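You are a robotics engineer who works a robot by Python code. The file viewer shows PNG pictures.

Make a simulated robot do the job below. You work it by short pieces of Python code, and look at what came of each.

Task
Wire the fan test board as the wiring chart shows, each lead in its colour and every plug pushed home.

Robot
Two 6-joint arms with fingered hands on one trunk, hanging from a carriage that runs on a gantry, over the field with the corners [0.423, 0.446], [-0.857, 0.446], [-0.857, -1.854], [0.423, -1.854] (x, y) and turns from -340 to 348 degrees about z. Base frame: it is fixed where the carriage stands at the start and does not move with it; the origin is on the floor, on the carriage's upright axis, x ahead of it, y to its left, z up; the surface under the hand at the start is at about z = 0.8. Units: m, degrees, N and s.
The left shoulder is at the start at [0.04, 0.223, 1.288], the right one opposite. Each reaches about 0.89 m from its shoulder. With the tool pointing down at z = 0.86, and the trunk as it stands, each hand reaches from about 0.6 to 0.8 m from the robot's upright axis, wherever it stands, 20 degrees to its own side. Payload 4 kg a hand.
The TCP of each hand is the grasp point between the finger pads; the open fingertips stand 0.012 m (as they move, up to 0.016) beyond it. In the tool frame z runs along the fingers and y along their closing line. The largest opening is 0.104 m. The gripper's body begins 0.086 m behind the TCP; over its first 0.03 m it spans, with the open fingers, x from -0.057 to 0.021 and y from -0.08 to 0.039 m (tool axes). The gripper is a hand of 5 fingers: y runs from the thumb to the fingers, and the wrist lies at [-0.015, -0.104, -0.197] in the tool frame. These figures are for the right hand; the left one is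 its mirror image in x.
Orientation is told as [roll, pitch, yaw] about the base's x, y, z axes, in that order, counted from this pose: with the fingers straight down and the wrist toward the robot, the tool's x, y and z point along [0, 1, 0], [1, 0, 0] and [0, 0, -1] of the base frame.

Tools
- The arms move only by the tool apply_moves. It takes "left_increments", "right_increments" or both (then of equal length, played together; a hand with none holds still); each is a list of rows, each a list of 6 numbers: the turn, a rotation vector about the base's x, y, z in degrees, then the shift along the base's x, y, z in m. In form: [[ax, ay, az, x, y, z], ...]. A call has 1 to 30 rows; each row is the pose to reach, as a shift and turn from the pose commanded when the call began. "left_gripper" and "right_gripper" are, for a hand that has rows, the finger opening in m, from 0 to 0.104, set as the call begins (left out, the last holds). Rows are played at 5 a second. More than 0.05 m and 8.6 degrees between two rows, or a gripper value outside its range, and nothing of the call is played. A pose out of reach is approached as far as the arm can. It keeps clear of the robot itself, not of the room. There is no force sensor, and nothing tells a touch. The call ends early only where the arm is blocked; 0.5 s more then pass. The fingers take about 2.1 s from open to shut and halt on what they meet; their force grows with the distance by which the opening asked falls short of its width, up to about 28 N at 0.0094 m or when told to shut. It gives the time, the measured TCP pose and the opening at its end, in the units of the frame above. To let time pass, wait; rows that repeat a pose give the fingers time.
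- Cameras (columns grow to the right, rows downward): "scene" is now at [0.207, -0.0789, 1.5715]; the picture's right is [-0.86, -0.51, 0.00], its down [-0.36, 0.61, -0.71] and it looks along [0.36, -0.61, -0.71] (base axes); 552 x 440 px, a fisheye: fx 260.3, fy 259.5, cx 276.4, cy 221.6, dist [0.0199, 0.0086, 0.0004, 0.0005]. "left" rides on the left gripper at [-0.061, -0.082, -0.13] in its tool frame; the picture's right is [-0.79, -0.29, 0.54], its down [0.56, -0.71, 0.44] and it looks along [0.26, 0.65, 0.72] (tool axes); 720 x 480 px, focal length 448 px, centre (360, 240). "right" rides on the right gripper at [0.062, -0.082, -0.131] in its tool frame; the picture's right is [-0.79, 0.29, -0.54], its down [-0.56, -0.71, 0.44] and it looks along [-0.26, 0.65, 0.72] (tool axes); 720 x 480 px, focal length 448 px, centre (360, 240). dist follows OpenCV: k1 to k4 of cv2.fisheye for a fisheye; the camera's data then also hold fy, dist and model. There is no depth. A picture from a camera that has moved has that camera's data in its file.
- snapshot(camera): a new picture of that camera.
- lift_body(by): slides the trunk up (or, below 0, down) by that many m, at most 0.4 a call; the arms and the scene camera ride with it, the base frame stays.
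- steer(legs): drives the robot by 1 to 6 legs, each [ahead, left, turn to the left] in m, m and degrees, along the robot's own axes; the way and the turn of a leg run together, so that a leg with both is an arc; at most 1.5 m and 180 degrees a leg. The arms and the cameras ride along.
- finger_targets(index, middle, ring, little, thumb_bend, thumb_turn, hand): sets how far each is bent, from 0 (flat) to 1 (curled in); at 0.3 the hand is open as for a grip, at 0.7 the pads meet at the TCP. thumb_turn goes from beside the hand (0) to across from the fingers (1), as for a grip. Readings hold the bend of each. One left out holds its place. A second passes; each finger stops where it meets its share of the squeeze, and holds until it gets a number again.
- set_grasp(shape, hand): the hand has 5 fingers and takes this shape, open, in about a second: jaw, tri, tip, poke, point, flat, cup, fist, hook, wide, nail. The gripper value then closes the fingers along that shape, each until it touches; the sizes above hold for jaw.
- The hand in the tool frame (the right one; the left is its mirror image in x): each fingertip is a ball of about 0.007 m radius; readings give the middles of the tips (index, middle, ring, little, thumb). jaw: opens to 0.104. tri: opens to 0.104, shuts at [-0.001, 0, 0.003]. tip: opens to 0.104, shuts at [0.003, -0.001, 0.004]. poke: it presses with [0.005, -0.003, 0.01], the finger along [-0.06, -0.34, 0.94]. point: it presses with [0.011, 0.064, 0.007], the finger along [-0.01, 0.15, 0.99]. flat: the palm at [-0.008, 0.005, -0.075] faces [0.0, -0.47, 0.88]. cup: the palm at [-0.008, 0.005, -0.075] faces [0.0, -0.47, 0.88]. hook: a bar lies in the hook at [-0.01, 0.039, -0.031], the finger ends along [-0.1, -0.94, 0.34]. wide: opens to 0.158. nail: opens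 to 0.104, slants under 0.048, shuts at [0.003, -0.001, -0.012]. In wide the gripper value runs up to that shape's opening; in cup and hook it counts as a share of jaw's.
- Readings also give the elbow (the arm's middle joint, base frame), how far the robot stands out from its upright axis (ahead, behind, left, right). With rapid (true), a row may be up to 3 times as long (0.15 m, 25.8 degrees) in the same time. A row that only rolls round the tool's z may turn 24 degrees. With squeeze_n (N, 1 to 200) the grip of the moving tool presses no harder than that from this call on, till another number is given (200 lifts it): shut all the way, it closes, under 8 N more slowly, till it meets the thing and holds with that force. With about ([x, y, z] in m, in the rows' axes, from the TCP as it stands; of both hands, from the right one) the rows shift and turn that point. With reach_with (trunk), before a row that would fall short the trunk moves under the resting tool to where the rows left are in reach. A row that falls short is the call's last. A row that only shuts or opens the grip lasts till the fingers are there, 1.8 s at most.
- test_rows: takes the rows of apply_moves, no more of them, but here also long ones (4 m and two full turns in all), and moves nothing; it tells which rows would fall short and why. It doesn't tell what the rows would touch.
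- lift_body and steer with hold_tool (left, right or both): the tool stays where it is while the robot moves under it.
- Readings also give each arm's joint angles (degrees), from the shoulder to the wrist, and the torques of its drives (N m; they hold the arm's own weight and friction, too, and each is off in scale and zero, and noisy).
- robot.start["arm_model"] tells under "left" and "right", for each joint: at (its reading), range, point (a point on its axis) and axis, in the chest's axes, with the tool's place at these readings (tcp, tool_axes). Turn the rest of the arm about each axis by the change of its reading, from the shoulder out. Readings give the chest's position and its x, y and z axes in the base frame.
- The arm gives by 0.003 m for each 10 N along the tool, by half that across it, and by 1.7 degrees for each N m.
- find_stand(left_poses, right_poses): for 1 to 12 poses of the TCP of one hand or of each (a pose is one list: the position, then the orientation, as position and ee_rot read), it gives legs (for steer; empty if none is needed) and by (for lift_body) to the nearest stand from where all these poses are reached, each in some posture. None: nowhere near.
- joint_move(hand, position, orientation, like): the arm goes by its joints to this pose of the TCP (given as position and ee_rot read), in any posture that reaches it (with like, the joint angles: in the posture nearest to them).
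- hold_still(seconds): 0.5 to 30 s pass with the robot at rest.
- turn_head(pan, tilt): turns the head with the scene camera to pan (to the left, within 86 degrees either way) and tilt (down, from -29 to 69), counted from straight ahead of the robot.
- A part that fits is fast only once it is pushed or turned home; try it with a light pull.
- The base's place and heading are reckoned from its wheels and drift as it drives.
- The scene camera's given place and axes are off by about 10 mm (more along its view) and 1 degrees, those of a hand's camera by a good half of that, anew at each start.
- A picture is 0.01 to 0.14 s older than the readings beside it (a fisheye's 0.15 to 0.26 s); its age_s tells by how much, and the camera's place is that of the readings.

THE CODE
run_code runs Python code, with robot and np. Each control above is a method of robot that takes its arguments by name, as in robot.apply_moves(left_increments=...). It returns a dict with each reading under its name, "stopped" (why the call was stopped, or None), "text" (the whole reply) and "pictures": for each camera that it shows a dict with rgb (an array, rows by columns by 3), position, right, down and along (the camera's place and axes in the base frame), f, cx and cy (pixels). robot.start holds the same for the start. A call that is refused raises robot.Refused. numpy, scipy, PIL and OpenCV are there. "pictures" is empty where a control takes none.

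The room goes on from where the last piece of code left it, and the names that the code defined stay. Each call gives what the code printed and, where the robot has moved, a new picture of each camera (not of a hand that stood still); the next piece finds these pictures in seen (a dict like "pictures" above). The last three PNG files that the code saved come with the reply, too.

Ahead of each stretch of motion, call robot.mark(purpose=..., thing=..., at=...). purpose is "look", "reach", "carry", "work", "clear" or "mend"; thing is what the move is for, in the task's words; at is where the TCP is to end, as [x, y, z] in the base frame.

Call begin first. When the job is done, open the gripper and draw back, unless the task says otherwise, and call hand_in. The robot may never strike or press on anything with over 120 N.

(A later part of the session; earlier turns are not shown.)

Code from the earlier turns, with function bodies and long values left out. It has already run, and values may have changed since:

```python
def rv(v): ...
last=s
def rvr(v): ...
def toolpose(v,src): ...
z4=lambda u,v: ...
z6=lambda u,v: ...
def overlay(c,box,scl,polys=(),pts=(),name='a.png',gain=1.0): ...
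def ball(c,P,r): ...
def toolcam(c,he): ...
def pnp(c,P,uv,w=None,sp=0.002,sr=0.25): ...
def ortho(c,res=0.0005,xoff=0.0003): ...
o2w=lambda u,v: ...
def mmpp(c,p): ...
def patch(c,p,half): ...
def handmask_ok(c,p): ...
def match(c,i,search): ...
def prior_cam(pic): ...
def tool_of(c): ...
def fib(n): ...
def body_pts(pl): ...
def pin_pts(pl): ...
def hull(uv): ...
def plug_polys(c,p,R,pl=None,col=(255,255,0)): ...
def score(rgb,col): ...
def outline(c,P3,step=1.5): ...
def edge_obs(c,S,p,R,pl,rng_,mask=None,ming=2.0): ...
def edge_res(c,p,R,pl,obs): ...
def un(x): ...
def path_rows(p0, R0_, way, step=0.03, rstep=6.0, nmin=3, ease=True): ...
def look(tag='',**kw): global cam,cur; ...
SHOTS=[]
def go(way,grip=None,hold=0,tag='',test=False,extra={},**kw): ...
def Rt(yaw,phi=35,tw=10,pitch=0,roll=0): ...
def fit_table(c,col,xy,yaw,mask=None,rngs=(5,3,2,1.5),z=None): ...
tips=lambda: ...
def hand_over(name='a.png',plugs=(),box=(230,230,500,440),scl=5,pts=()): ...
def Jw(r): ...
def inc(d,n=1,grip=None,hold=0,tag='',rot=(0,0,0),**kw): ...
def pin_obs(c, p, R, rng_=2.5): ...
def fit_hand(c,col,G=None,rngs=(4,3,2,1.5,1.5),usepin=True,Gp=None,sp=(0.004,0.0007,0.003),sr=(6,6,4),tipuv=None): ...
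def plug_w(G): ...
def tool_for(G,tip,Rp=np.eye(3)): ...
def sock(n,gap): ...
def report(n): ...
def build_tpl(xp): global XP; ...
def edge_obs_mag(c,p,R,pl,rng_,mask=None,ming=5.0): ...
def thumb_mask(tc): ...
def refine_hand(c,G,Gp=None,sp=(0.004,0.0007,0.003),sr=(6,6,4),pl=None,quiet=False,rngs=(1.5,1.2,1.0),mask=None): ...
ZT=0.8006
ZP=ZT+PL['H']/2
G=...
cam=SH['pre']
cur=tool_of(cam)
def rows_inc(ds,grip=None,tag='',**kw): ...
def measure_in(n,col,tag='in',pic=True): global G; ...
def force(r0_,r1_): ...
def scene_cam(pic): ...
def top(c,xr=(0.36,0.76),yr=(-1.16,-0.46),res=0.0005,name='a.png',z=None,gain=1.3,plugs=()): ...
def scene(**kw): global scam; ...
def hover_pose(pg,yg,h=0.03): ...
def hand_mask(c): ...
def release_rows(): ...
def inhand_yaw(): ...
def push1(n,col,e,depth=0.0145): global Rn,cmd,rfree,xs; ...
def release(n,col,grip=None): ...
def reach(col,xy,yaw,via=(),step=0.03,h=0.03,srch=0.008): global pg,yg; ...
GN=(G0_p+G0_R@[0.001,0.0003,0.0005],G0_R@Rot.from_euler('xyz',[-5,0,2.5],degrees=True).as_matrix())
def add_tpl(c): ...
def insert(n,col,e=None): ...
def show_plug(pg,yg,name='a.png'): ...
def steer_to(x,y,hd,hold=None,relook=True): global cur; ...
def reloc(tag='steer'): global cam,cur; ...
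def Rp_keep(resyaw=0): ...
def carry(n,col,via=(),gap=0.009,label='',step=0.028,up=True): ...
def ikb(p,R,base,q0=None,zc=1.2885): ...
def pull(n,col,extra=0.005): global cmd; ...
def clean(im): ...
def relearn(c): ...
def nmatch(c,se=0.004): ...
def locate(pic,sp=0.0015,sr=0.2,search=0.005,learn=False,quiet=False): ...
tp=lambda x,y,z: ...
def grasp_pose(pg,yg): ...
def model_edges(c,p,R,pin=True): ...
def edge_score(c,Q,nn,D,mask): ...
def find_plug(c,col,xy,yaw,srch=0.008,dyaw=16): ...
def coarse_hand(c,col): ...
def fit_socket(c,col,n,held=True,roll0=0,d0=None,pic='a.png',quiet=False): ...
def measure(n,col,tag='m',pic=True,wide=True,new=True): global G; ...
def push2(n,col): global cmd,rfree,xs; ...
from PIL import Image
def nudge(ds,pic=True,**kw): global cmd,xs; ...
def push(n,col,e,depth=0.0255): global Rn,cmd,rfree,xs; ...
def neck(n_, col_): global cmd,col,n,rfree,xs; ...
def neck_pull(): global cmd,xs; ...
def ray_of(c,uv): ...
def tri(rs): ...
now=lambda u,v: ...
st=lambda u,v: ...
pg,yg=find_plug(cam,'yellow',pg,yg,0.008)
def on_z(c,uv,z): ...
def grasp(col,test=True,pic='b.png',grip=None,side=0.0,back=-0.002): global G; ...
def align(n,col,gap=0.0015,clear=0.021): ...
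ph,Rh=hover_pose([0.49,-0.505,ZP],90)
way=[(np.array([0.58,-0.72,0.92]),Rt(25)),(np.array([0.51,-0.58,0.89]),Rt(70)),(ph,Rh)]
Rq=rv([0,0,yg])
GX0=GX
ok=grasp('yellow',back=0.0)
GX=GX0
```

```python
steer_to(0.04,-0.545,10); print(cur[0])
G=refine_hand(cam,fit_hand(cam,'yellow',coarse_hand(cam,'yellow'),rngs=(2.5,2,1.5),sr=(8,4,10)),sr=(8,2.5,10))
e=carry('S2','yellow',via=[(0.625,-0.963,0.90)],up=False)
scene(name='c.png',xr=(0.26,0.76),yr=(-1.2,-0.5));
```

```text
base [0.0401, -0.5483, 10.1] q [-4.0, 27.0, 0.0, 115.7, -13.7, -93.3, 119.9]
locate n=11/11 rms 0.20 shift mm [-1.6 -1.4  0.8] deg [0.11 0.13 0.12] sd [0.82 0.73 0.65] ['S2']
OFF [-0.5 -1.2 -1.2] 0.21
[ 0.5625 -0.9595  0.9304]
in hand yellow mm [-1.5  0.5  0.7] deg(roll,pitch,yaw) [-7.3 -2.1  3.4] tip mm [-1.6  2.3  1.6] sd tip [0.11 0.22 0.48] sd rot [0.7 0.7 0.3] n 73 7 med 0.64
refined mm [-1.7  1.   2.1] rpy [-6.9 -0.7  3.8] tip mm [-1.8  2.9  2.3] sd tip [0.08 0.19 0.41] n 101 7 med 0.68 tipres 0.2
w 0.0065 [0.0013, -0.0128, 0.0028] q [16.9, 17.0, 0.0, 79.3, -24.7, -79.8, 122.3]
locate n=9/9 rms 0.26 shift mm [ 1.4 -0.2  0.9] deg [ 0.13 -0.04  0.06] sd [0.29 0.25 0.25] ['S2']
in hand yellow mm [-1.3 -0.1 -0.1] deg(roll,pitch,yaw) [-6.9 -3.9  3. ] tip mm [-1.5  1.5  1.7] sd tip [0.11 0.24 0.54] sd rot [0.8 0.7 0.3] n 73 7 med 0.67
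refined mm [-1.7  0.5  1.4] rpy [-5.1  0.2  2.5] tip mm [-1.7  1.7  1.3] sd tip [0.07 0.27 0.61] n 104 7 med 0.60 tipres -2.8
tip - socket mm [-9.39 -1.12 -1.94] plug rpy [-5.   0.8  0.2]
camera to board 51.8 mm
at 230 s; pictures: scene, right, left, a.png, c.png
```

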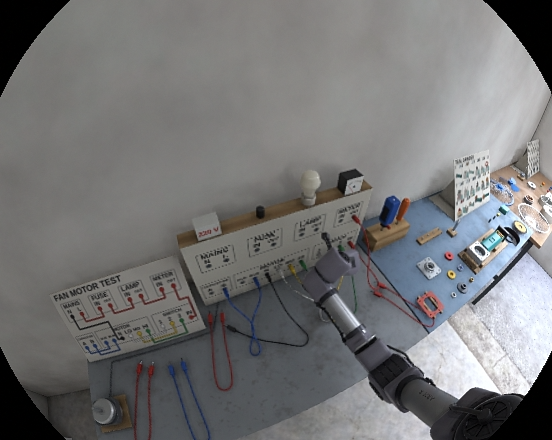

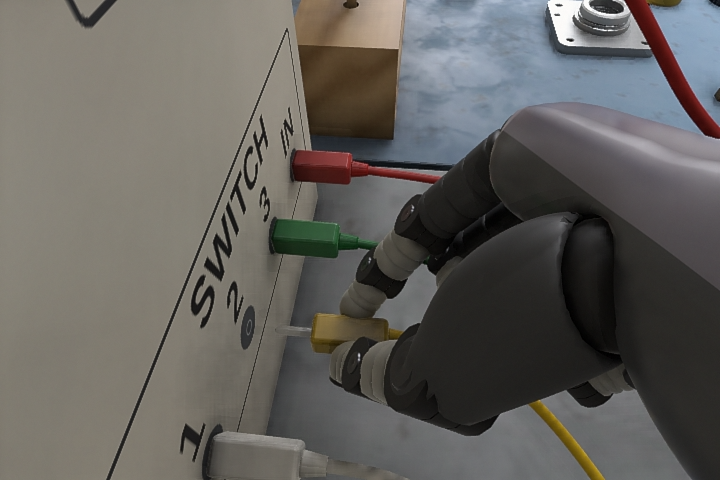

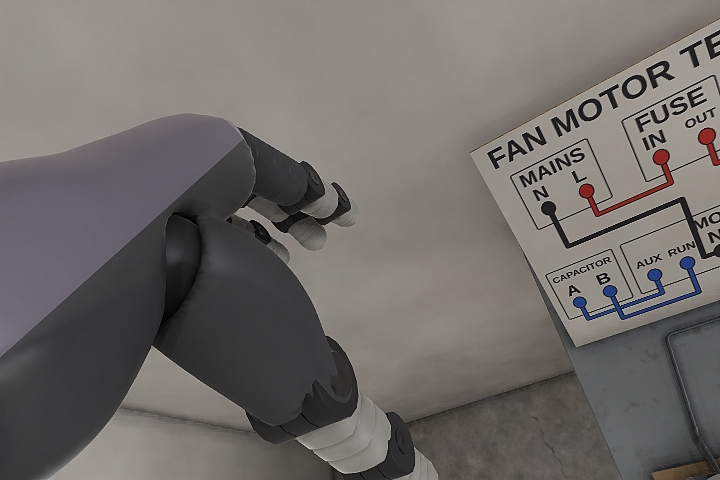

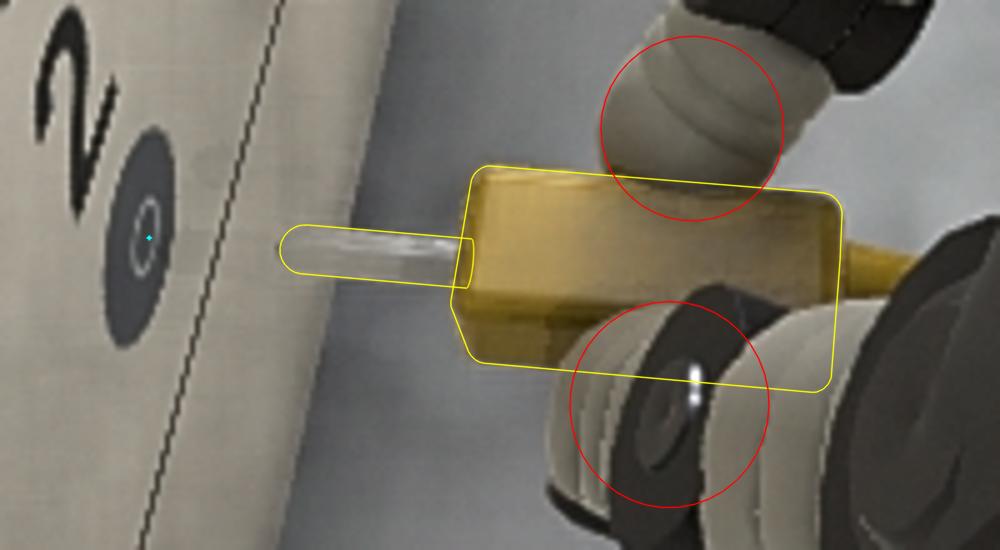

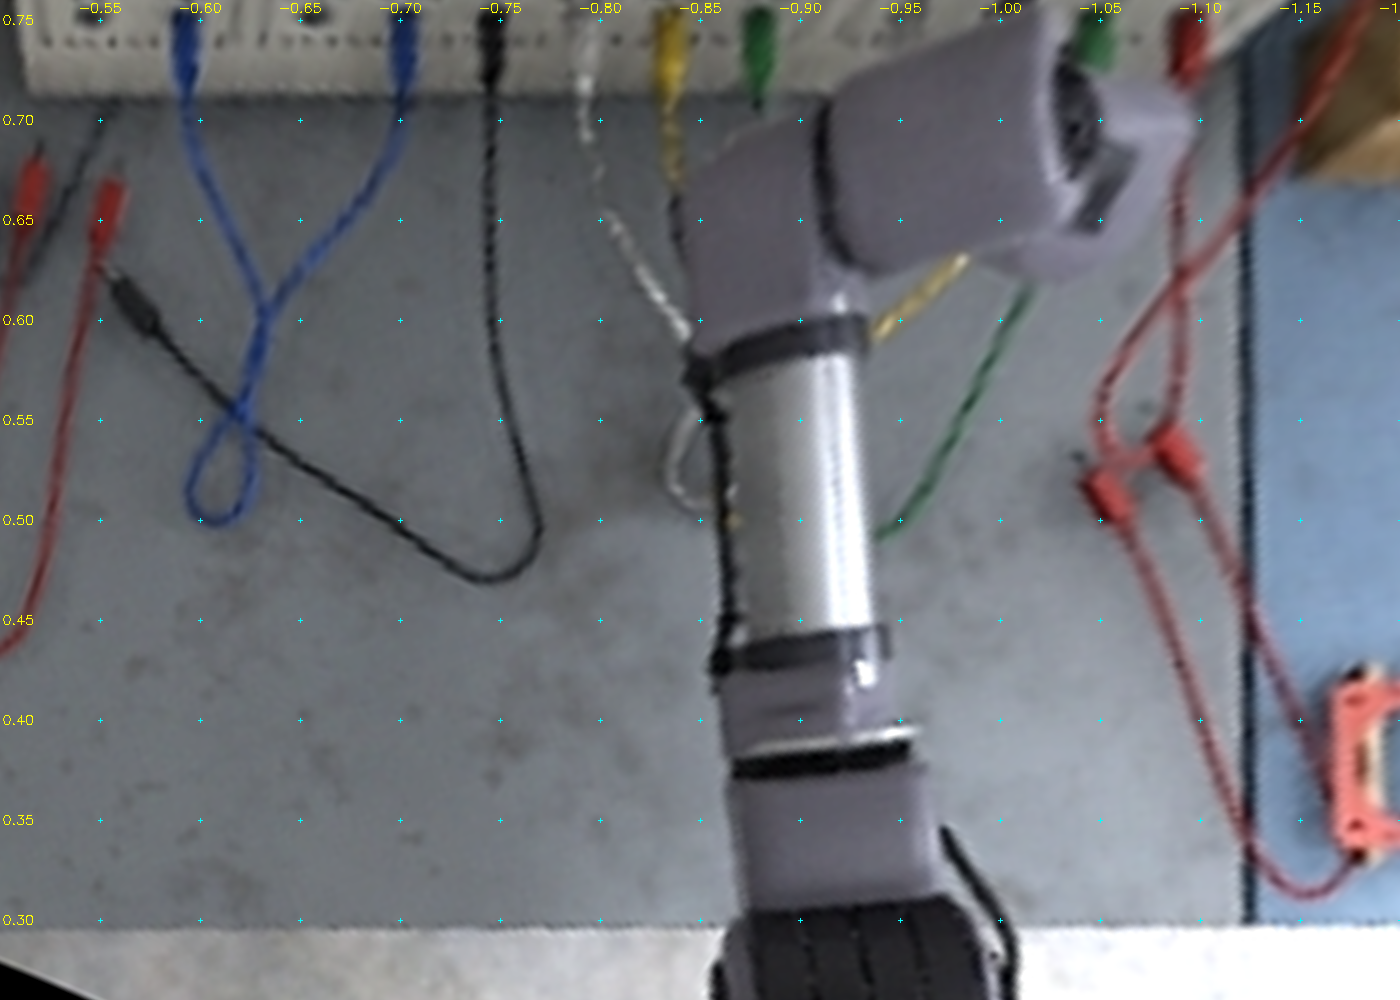

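```python
e=align('S2','yellow'); p_,R_=plug_w(G); print(np.round((tips()-p_)@R_*1e3,1))
```

```text
aim yaw 0.0 pitch 0.0 clear 24.0
locate n=8/8 rms 0.30 shift mm [0.8 0.6 1. ] deg [ 0.11 -0.01  0.02] sd [0.36 0.24 0.44] []
in hand yellow mm [-1.2 -0.1 -0.6] deg(roll,pitch,yaw) [-6.5 -3.1  1.8] tip mm [-1.3  0.9  0.9] sd tip [0.11 0.23 0.49] sd rot [0.8 0.7 0.3] n 70 7 med 0.75
refined mm [-1.4  0.8  1.8] rpy [-5.8 -3.9  3.2] tip mm [-1.5  2.5  3.6] sd tip [0.07 0.24 0.55] n 104 7 med 0.56 tipres 3.3
tip - socket mm [-1.03  1.34  3.03] plug rpy [-6.  -3.7  1.1]
camera to board 44.9 mm
[[ -2.7 -11.   -0.3]
 [ -2.7   9.7   2.9]]
at 232 s; pictures: scene, right, a.png
```

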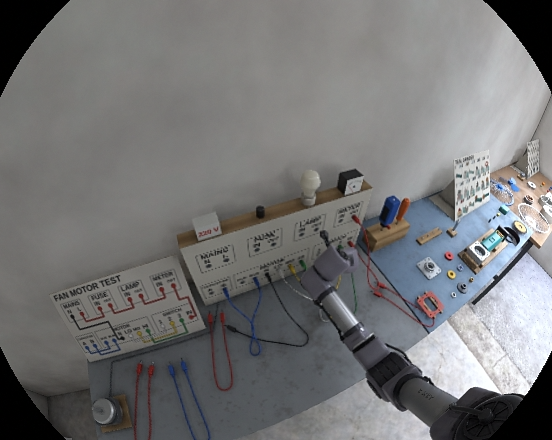

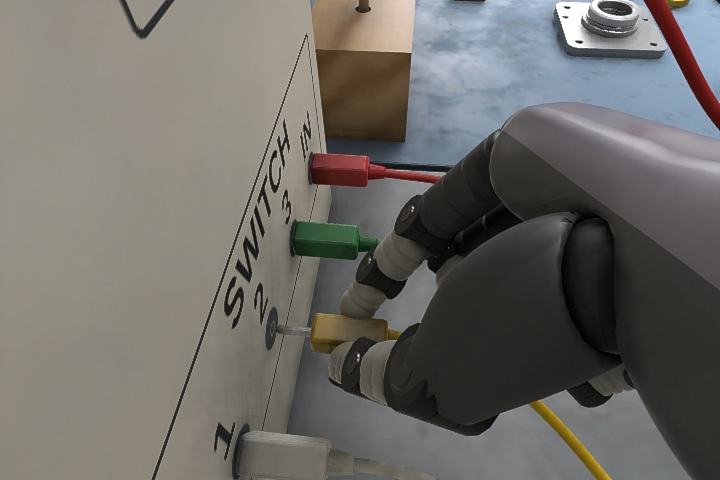

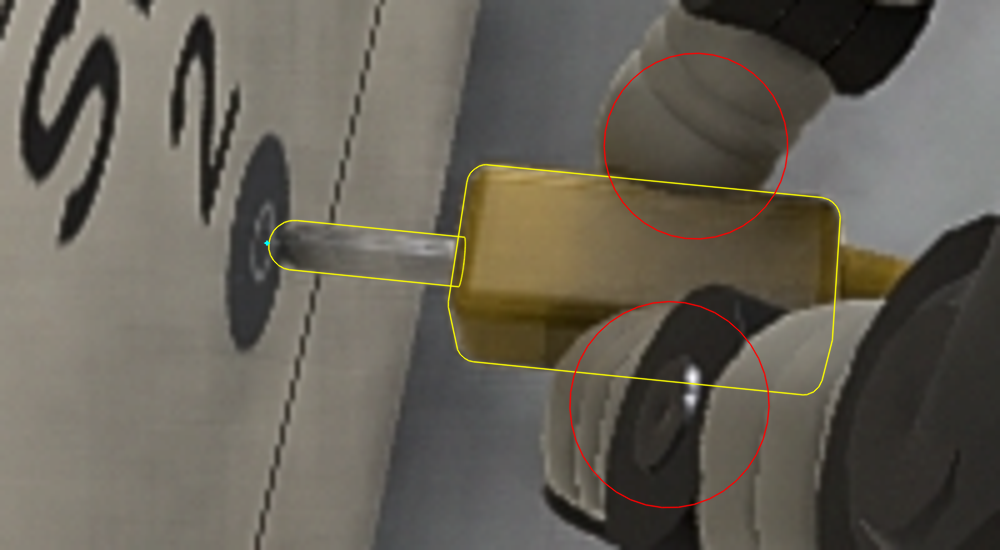

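```python
G=(G[0],G[1]@rv([0,2,-0.7]))
x=push('S2','yellow',np.array([-0.0011,0.0003,0.0008]))
if x[0]<0.0004: x=pull('S2','yellow')
```

```text
tips at start [[-31.5, -10.3, 1.9], [-31.9, 10.7, 2.9]]
F [12.4  3.1 -1.8] tips [[-31.5, -10.3, 1.9], [-34.4, 9.5, 1.2]]
socket S2 yellow gap mm -0.43 rpy [-7.  -2.1  1.2] n 90 feat 8
camera to board 25.1 mm lag [7.1 2.1 1.9] tips [[-12.1, -10.1, 1.5], [-14.8, 9.6, 0.8]]
socket S2 yellow gap mm -0.52 rpy [-7.3 -2.5  0.4] n 92 feat 9
pull F [-2.   1.8  1.3]
at 235 s; pictures: scene, right, a.png, b.png
```

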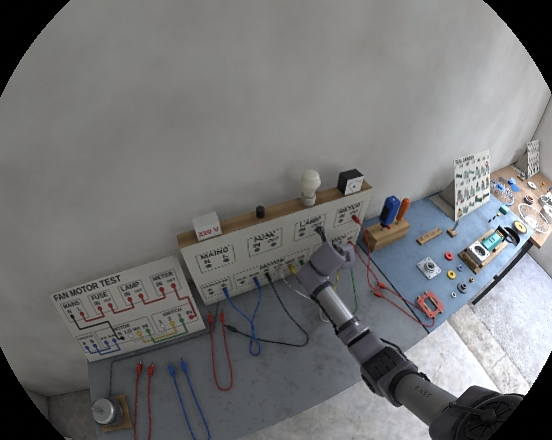

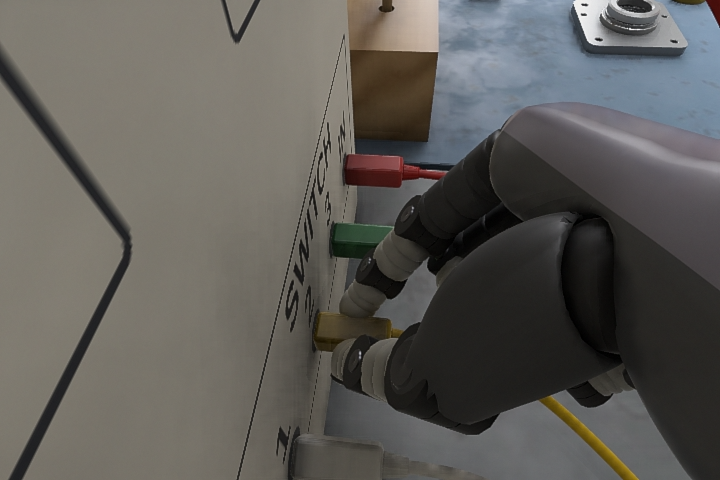

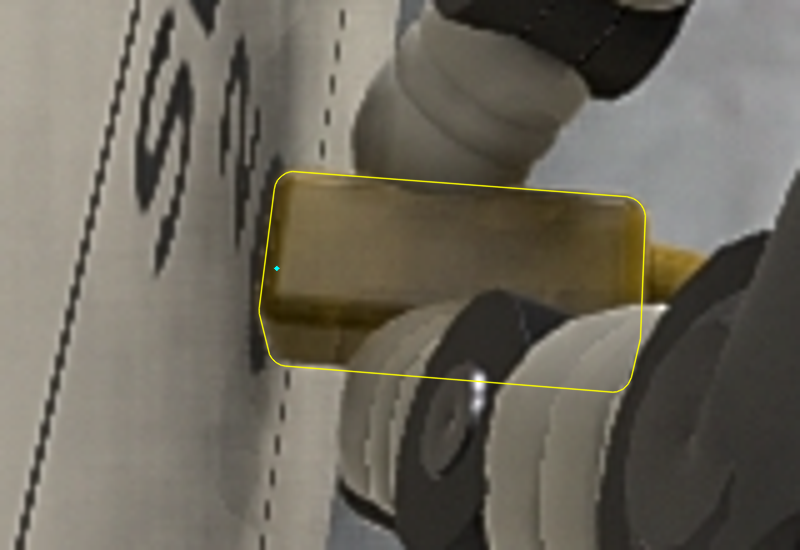

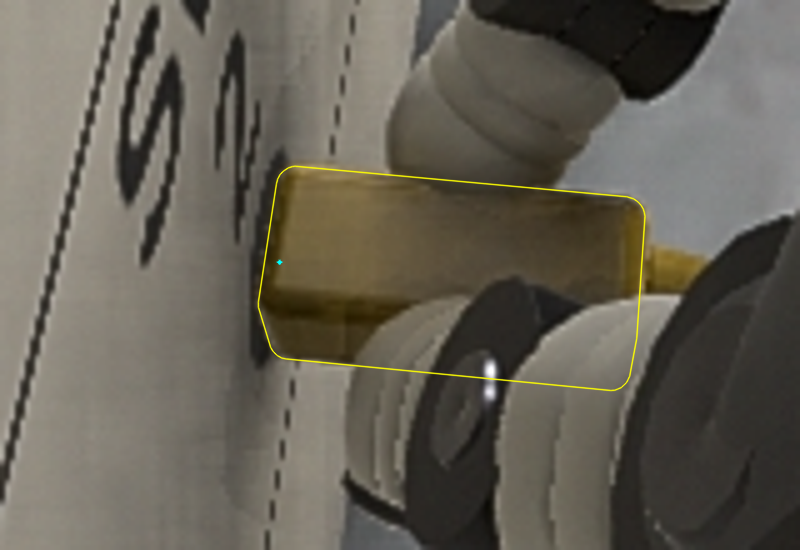

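```python
release('S2','yellow')
scene(name='a.png',xr=(0.28,0.72),yr=(-1.25,-0.9),res=0.0004)
Image.fromarray(scam['rgb'][190:340,330:470]).resize((980,1050),Image.LANCZOS).save('b.png')
print([ (i,s[0]) for i,s in enumerate(SHOTS)][-32:])
```

```text
socket S2 yellow gap mm -0.36 rpy [-4.7 -2.   0.1] n 112 feat 11
[(85, 'down'), (86, 'pinch'), (87, 'pre'), (88, 'm'), (89, 'in'), (90, 'back'), (91, 'in'), (92, 'back'), (93, 'neck'), (94, 'in'), (95, 'in'), (96, 'pull'), (97, 'rel'), (98, 'steer'), (99, 'hover'), (100, 'down'), (101, 'pinch'), (102, 'pre'), (103, 'm'), (104, 'in'), (105, 'pull'), (106, 'rel'), (107, 'hover'), (108, 'down'), (109, 'pinch'), (110, 'lift'), (111, 'steer'), (112, 'pre'), (113, 'm'), (114, 'in'), (115, 'pull'), (116, 'rel')]
at 236 s; pictures: scene, right, c.png, a.png, b.png
```

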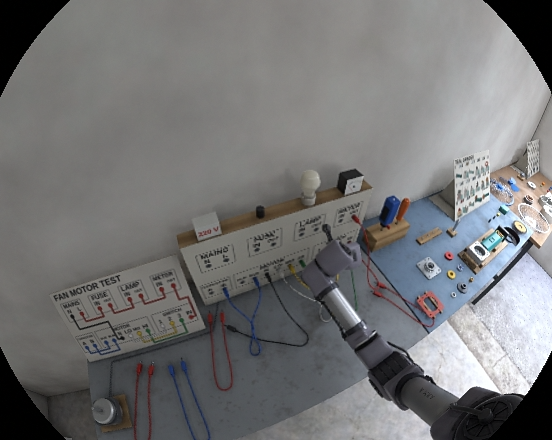

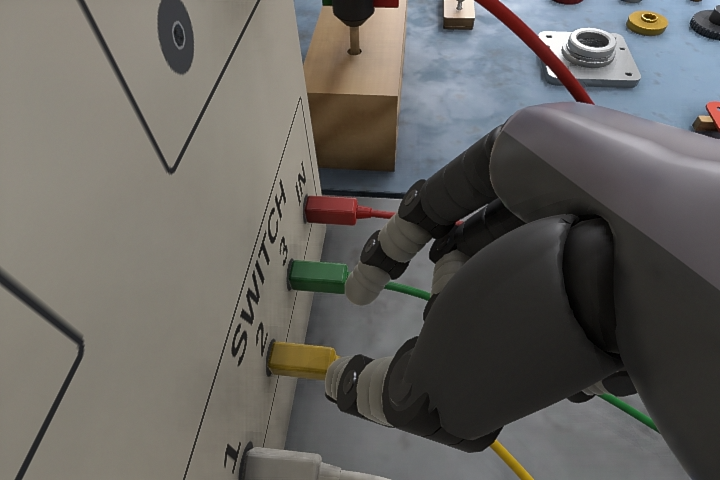

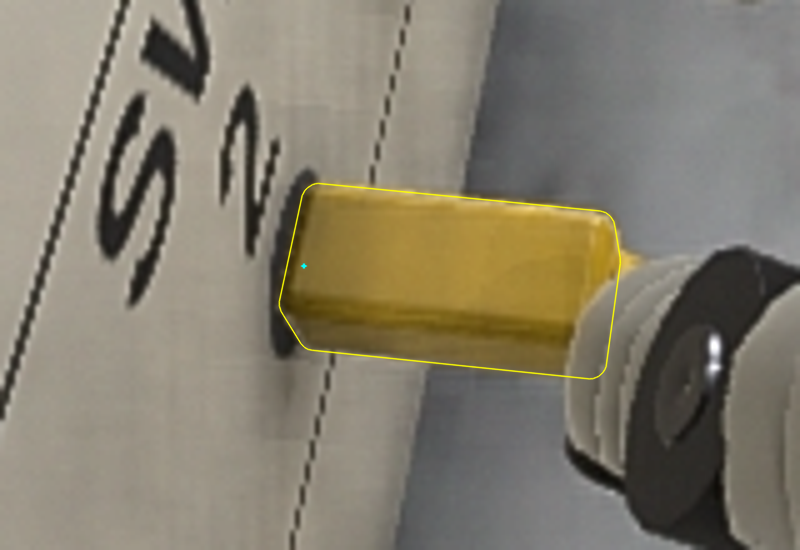

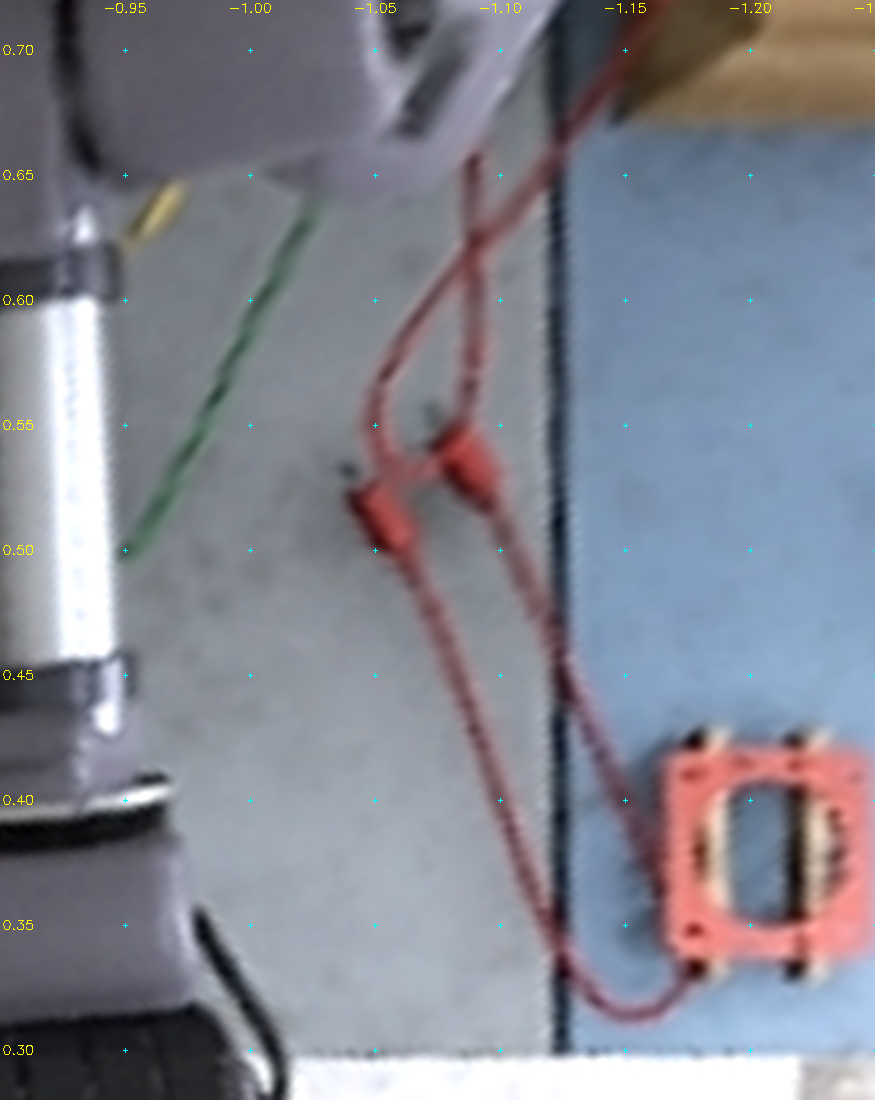

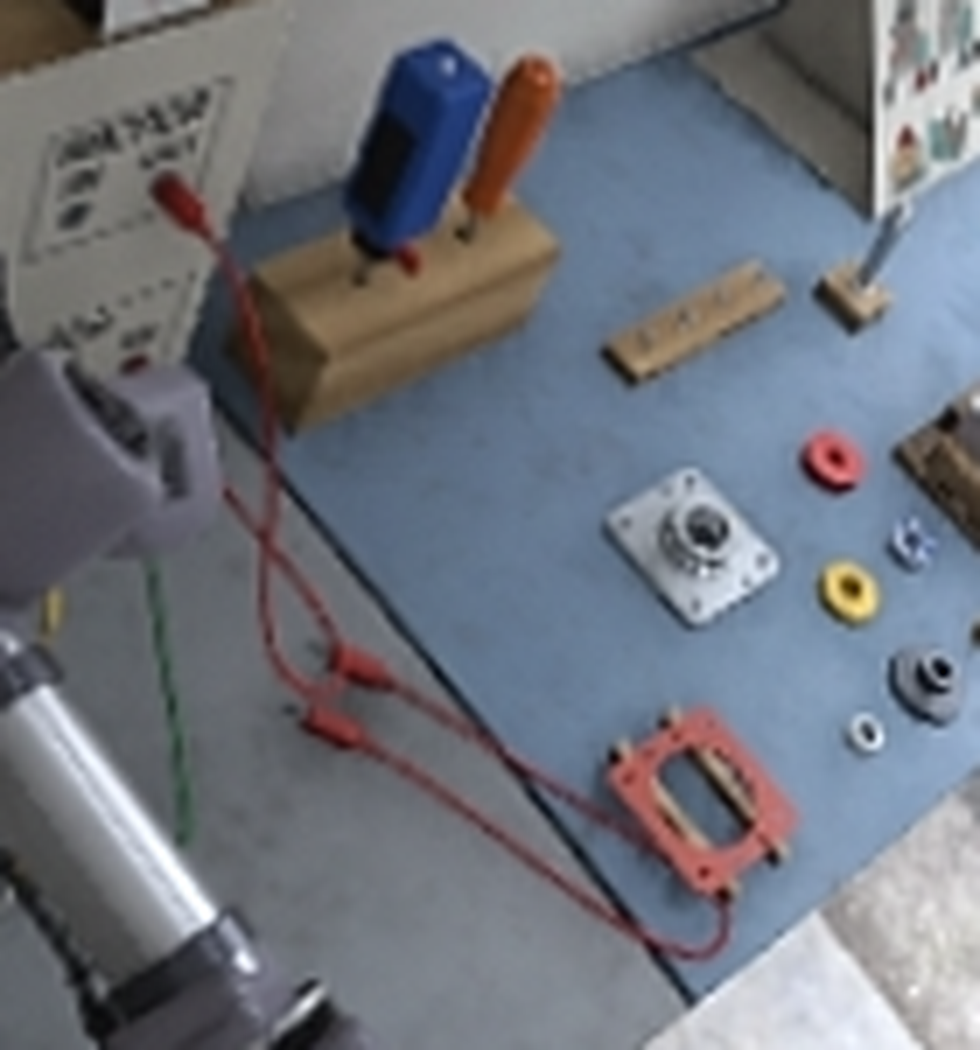

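```python
c6=SHOTS[106][3]
overlay(c6,(420,0,720,130),4,[],name='a.png',gain=1.3)
def sray(x,y): 
    d=np.array([x,y,ZP])-scam['position']; return scam['position'],d/np.linalg.norm(d)
print(tri([sray(0.528,-1.066),ray_of(c6,(641,20))]))
print(scam['position'])
overlay(SHOTS[110][3],(400,0,720,110),4,[],name='b.png',gain=1.3)
Image.fromarray(SHOTS[111][3]['rgb']).save('c.png')
```

```text
(array([ 0.496, -1.001,  0.902]), [0.0021, 0.0021])
[ 0.285  -0.5721  1.5639]
at 236 s; pictures: a.png, b.png, c.png
```

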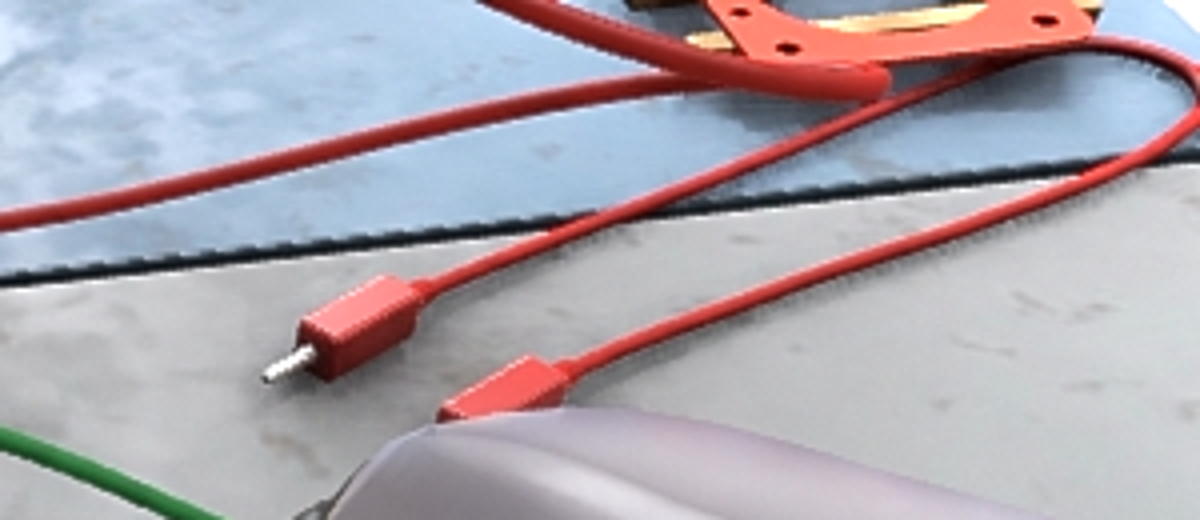

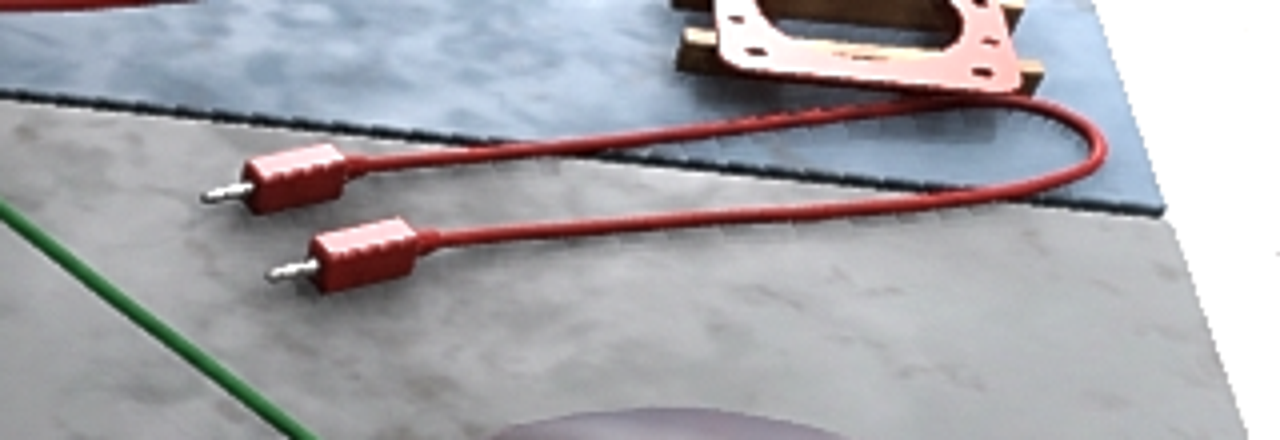

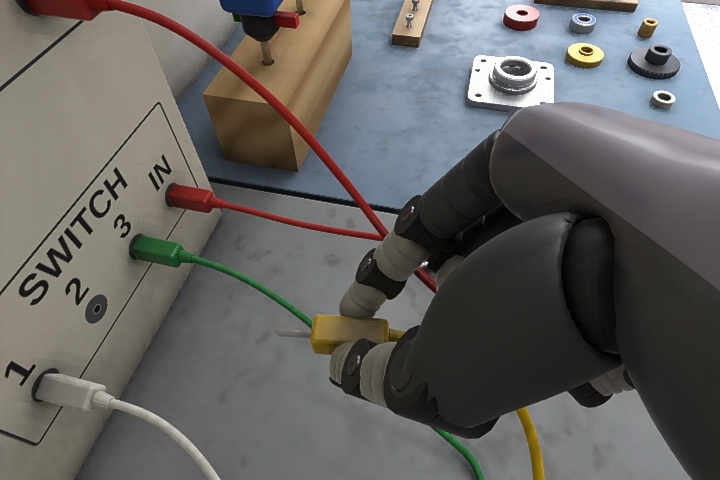

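```python
p1,y1=find_plug(SHOTS[110][3],'red',[0.512,-1.055],33,0.01); p2,y2=find_plug(SHOTS[110][3],'red',[0.535,-1.088],33,0.01)
reach('red',[0.513,-1.054],32,via=[(0.57,-0.925,0.915,4),(0.465,-0.945,0.895,18),(0.445,-1.03,0.862,31),(0.47,-1.068,0.843,34.5)],h=0.028)
Image.fromarray(cam['rgb']).save('b.png')
scene(name='c.png',xr=(0.28,0.72),yr=(-1.25,-0.8),res=0.0005);
```

```text
plug red [ 0.5146 -1.0508 32.1599] n 58 med 0.15
plug red [ 0.5356 -1.0849 31.9332] n 56 med 0.15
right hand would fall short: row 11, 12, 13, 14, 15, 16, 17, 18 (row 11: joint 6 at its end (1 is at the shoulder); short by 0.006 m and 1.0 degrees; the last pose is in reach with the trunk moved by 0.05 m; with reach_with the robot looks for a place from which the rows are in reach)
right fingertips at the last pose, as now bent (base frame): [[0.509, -1.076, 0.837], [0.461, -1.079, 0.875], [0.443, -1.087, 0.873], [0.427, -1.091, 0.869], [0.488, -1.046, 0.837]]
Traceback (most recent call last):
  File "code123", line 2, in <module>
    reach('red',[0.513,-1.054],32,via=[(0.57,-0.925,0.915,4),(0.465,-0.945,0.895,18),(0.445,-1.03,0.862,31),(0.47,-1.068,0.843,34.5)],h=0.028)
    ~~~~~^^^^^^^^^^^^^^^^^^^^^^^^^^^^^^^^^^^^^^^^^^^^^^^^^^^^^^^^^^^^^^^^^^^^^^^^^^^^^^^^^^^^^^^^^^^^^^^^^^^^^^^^^^^^^^^^^^^^^^^^^^^^^^^^^^^^^
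  File "code57", line 7, in reach
    go([(np.array(v[:3]),Rt(v[3])) for v in via]+[(ph,Rh)],step=step,rstep=7,test=True,grip=OPEN); print('q',last['right_joint angles'])
    ~~^^^^^^^^^^^^^^^^^^^^^^^^^^^^^^^^^^^^^^^^^^^^^^^^^^^^^^^^^^^^^^^^^^^^^^^^^^^^^^^^^^^^^^^^^^^
  File "code29", line 28, in go
    if not t.startswith('every row'): print(t); raise RuntimeError('out of reach')
                                                ^^^^^^^^^^^^^^^^^^^^^^^^^^^^^^^^^^
RuntimeError: out of reach
at 236 s; pictures: scene
```

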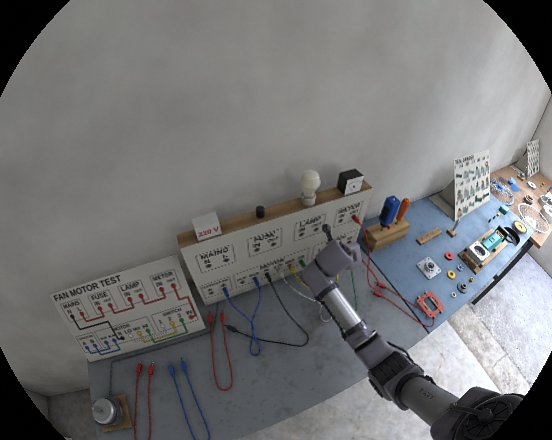

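```python
W=[(np.array(v[:3]),Rt(v[3])) for v in [(0.465,-0.945,0.895,18),(0.445,-1.03,0.862,31),(0.47,-1.068,0.843,34.5)]]+[grasp_pose([0.514,-1.052,ZP],32),grasp_pose([0.535,-1.086,ZP],-30),tool_for(GN,sock('MIN',-0.02)),tool_for(GN,sock('LOUT',-0.02))]
for b in [(0.04,-0.548,10),(0.04,-0.60,10),(0.04,-0.63,10),(0.04,-0.548,0),(0.04,-0.58,0)]:
    print(b)
    for w in W: print('   ',ikb(*w,b))
print(last['right_joint angles'])
```

```text
(0.04, -0.548, 10)
    ([-34, 40, 0, 129, -11, -77, 133], np.True_, 15)
    ([-63, 77, 0, 113, -26, -44, 172], np.False_, 0)
    ([-56, 72, 0, 100, -28, -29, 172], np.False_, 0)
    ([-38, 56, 0, 97, -5, -33, 137], np.True_, 28)
    ([-3, 29, 0, 87, -15, -89, 150], np.True_, 22)
    ([28, 25, 0, 88, -12, -97, 113], np.True_, 18)
    ([31, 11, 0, 89, -26, -100, 112], np.True_, 15)
(0.04, -0.6, 10)
    ([-25, 18, 0, 130, -22, -81, 114], np.True_, 14)
    ([-59, 70, 0, 120, -19, -53, 168], np.False_, 4)
    ([-60, 76, 0, 108, -21, -41, 172], np.False_, 0)
    ([-33, 47, 0, 104, -5, -42, 127], np.True_, 33)
    ([-1, 22, 0, 89, -22, -92, 149], np.True_, 23)
    ([30, 17, 0, 89, -20, -99, 112], np.True_, 16)
    ([32, 3, 0, 88, -34, -100, 112], np.True_, 15)
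(0.04, -0.63, 10)
    ([-21, 7, 0, 129, -29, -80, 106], np.True_, 15)
    ([-48, 52, 0, 124, -15, -57, 144], np.True_, 18)
    ([-48, 60, 0, 114, -13, -45, 149], np.True_, 18)
    ([-31, 41, 0, 107, -6, -46, 122], np.True_, 35)
    ([0, 17, 0, 90, -27, -94, 148], np.True_, 21)
    ([30, 13, 0, 89, -25, -100, 112], np.True_, 15)
    ([33, -1, 0, 87, -38, -100, 112], np.True_, 15)
(0.04, -0.548, 0)
    ([-14, 16, 0, 123, -17, -77, 101], np.True_, 21)
    ([-32, 50, 0, 115, 0, -50, 121], np.True_, 29)
    ([-26, 50, 0, 105, 8, -41, 110], np.True_, 39)
    ([-14, 37, 0, 96, 9, -44, 95], np.True_, 48)
    ([11, 16, 0, 77, -29, -83, 139], np.True_, 32)
    ([39, 9, 0, 76, -24, -89, 106], np.True_, 26)
    ([38, -3, 0, 77, -36, -92, 108], np.True_, 20)
(0.04, -0.58, 0)
    ([-12, 6, 0, 123, -23, -77, 95], np.True_, 21)
    ([-29, 41, 0, 118, -2, -55, 113], np.True_, 26)
    ([-25, 44, 0, 108, 5, -47, 107], np.True_, 36)
    ([-13, 33, 0, 99, 5, -47, 94], np.True_, 45)
    ([10, 12, 0, 79, -32, -85, 139], np.True_, 30)
    ([39, 5, 0, 77, -28, -90, 106], np.True_, 25)
    ([38, -7, 0, 77, -40, -92, 109], np.True_, 16)
[17.8, 17.6, 0.0, 84.4, -24.0, -84.4, 120.2]
at 236 s; pictures: none, as the robot has not moved
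```

```python
robot.mark(purpose='reach',thing='red lead plug',at=grasp_pose([0.514,-1.052,ZP],32)[0].tolist())
steer_to(0.04,-0.548,0,hold='right'); print(cur[0])
reach('red',[0.514,-1.052],32,via=[(0.57,-0.925,0.915,4),(0.465,-0.945,0.895,18),(0.445,-1.03,0.862,31),(0.47,-1.066,0.843,34.5)],h=0.028)
Image.fromarray(cam['rgb']).save('b.png')
scene(name='c.png',xr=(0.28,0.72),yr=(-1.25,-0.8),res=0.0005);
```

```text
base [0.0379, -0.547, 0.0] q [27.9, 3.9, 0.0, 72.3, -35.0, -77.0, 114.4]
locate n=11/11 rms 0.26 shift mm [ 0.9 -0.1  0.1] deg [ 0.03 -0.07 -0.04] sd [0.27 0.14 0.23] []
OFF [ 0.6 -1.2 -1.2] 0.16
[ 0.6736 -0.9671  0.9   ]
q [-17.8, 43.4, 0.0, 102.4, 10.5, -46.3, 100.7]
locate n=1/1 rms 0.44 shift mm [ 0.   0.7 -0.2] deg [0.03 0.02 0.06] sd [1.39 1.08 1.13] []
plug red [ 0.5139 -1.0508 31.8534] n 117 med 0.12
at 242 s; pictures: scene, right, left, a.png, b.png, c.png
```

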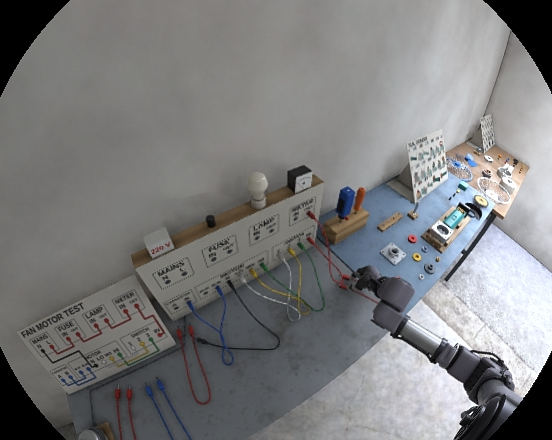

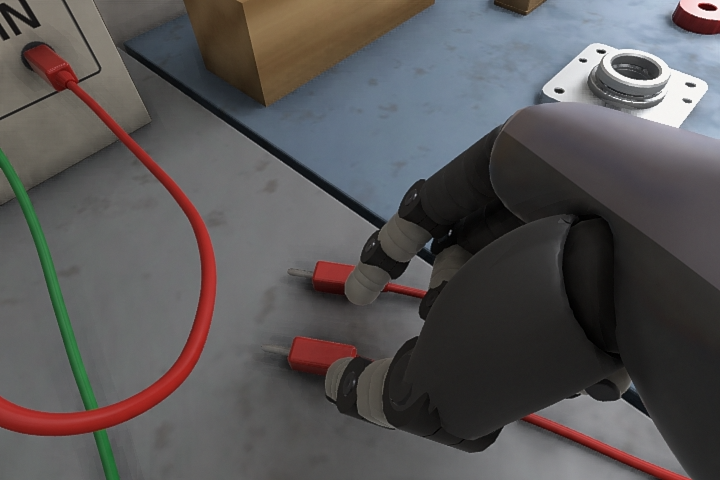

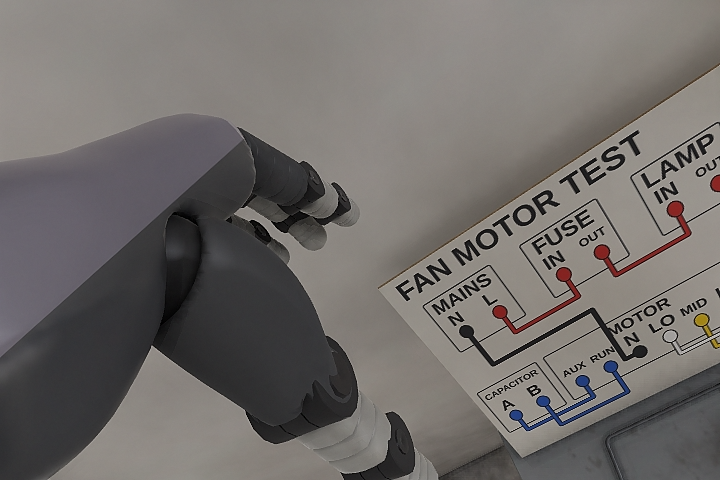

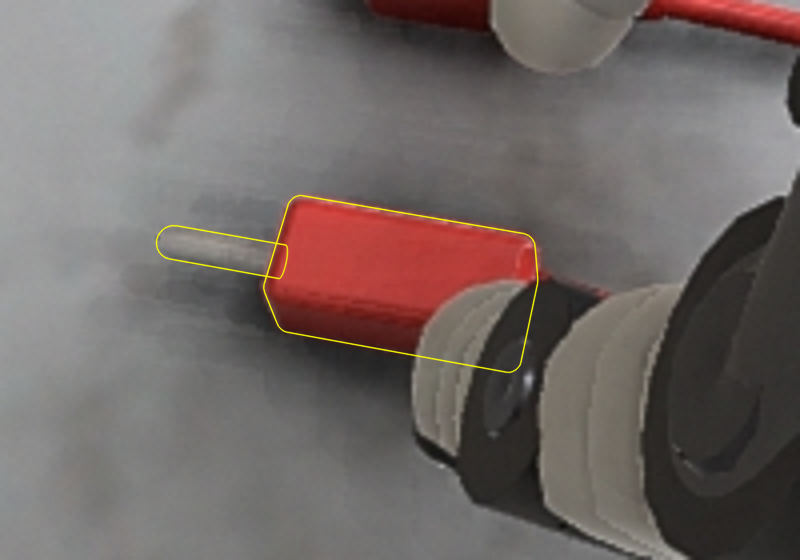

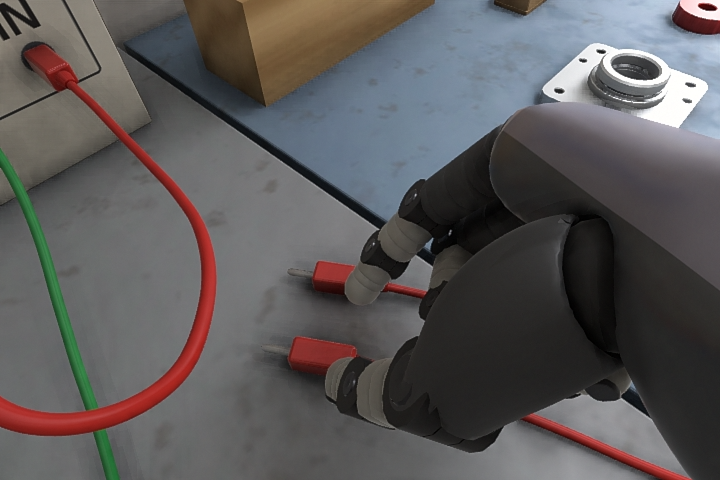

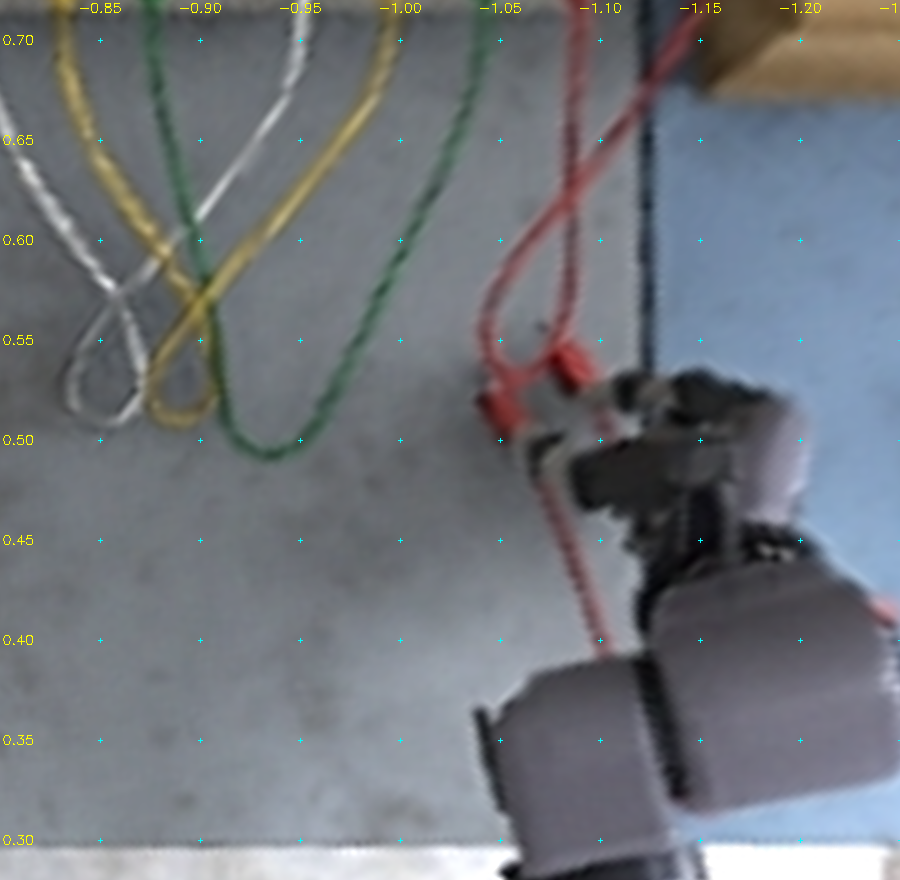

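```python
if grasp('red'):
    e=carry('MIN','red',via=[(0.48,-1.047,0.832,31),(0.447,-0.975,0.843,24),(0.445,-0.915,0.868,14),(0.48,-0.915,0.97,5),(0.57,-0.96,1.02),(0.63,-0.984,1.01)],up=False)
    scene(name='c.png',xr=(0.28,0.72),yr=(-1.3,-0.8),res=0.0005)
```

```text
plug red [ 0.514  -1.0518 31.6596] n 123 med 0.14
down err mm [ 0.9 -0.1 -0.4] n 0
w 0.0032 tips z [0.8093 0.8077] [0.0005, -0.013, 0.0045]
at 245 s; pictures: scene, right, b.png
```

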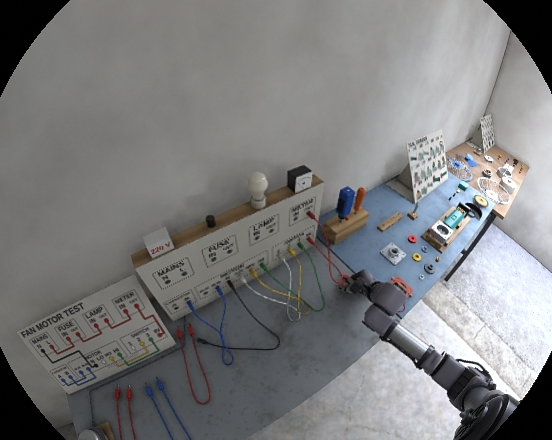

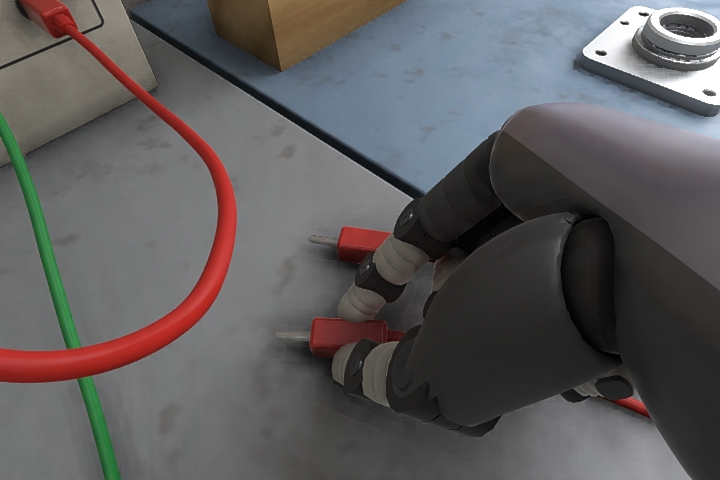

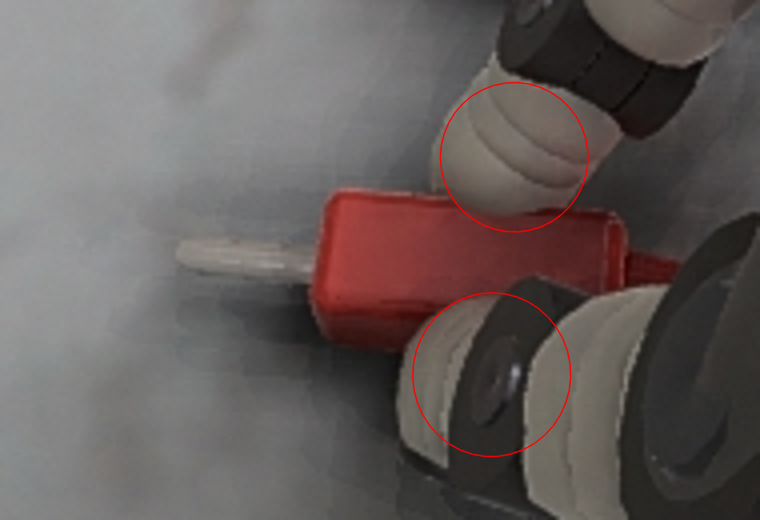

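```python
print(np.linalg.norm(np.diff(tips(),axis=0)))
e=carry('MIN','red',via=[(0.48,-1.047,0.832,31),(0.447,-0.975,0.843,24),(0.445,-0.915,0.868,14),(0.48,-0.915,0.97,5),(0.57,-0.96,1.02),(0.63,-0.984,1.01)],up=False)
p_,R_=plug_w(G); print(np.round((tips()-p_)@R_*1e3,1))
scene(name='c.png',xr=(0.28,0.72),yr=(-1.3,-0.8),res=0.0005);
```

```text
0.020824504796033108
w 0.0038 [0.0015, -0.0141, 0.0043] q [33.3, 8.1, 0.0, 83.6, -29.5, -90.3, 103.1]
locate n=16/16 rms 0.13 shift mm [0.6 0.2 2.3] deg [ 0.05  0.03 -0.01] sd [0.19 0.18 0.12] ['MIN']
in hand red mm [-0.5  1.4  0.3] deg(roll,pitch,yaw) [-4.6 -2.8  2.1] tip mm [-0.6  2.4  1.6] sd tip [0.1  0.2  0.45] sd rot [0.7 0.6 0.3] n 66 7 med 0.64
refined mm [-0.5  1.5  0.8] rpy [-5.9 -2.6  2.4] tip mm [-0.5  2.8  2. ] sd tip [0.08 0.2  0.47] n 104 7 med 0.51 tipres 1.8
tip - socket mm [-13.25  -2.02   0.35] plug rpy [-6.2 -2.   0.6]
camera to board 57.6 mm
[[ -3.4 -12.5   0.6]
 [ -2.5  10.1   2.8]]
at 251 s; pictures: scene, right, a.png, c.png
```

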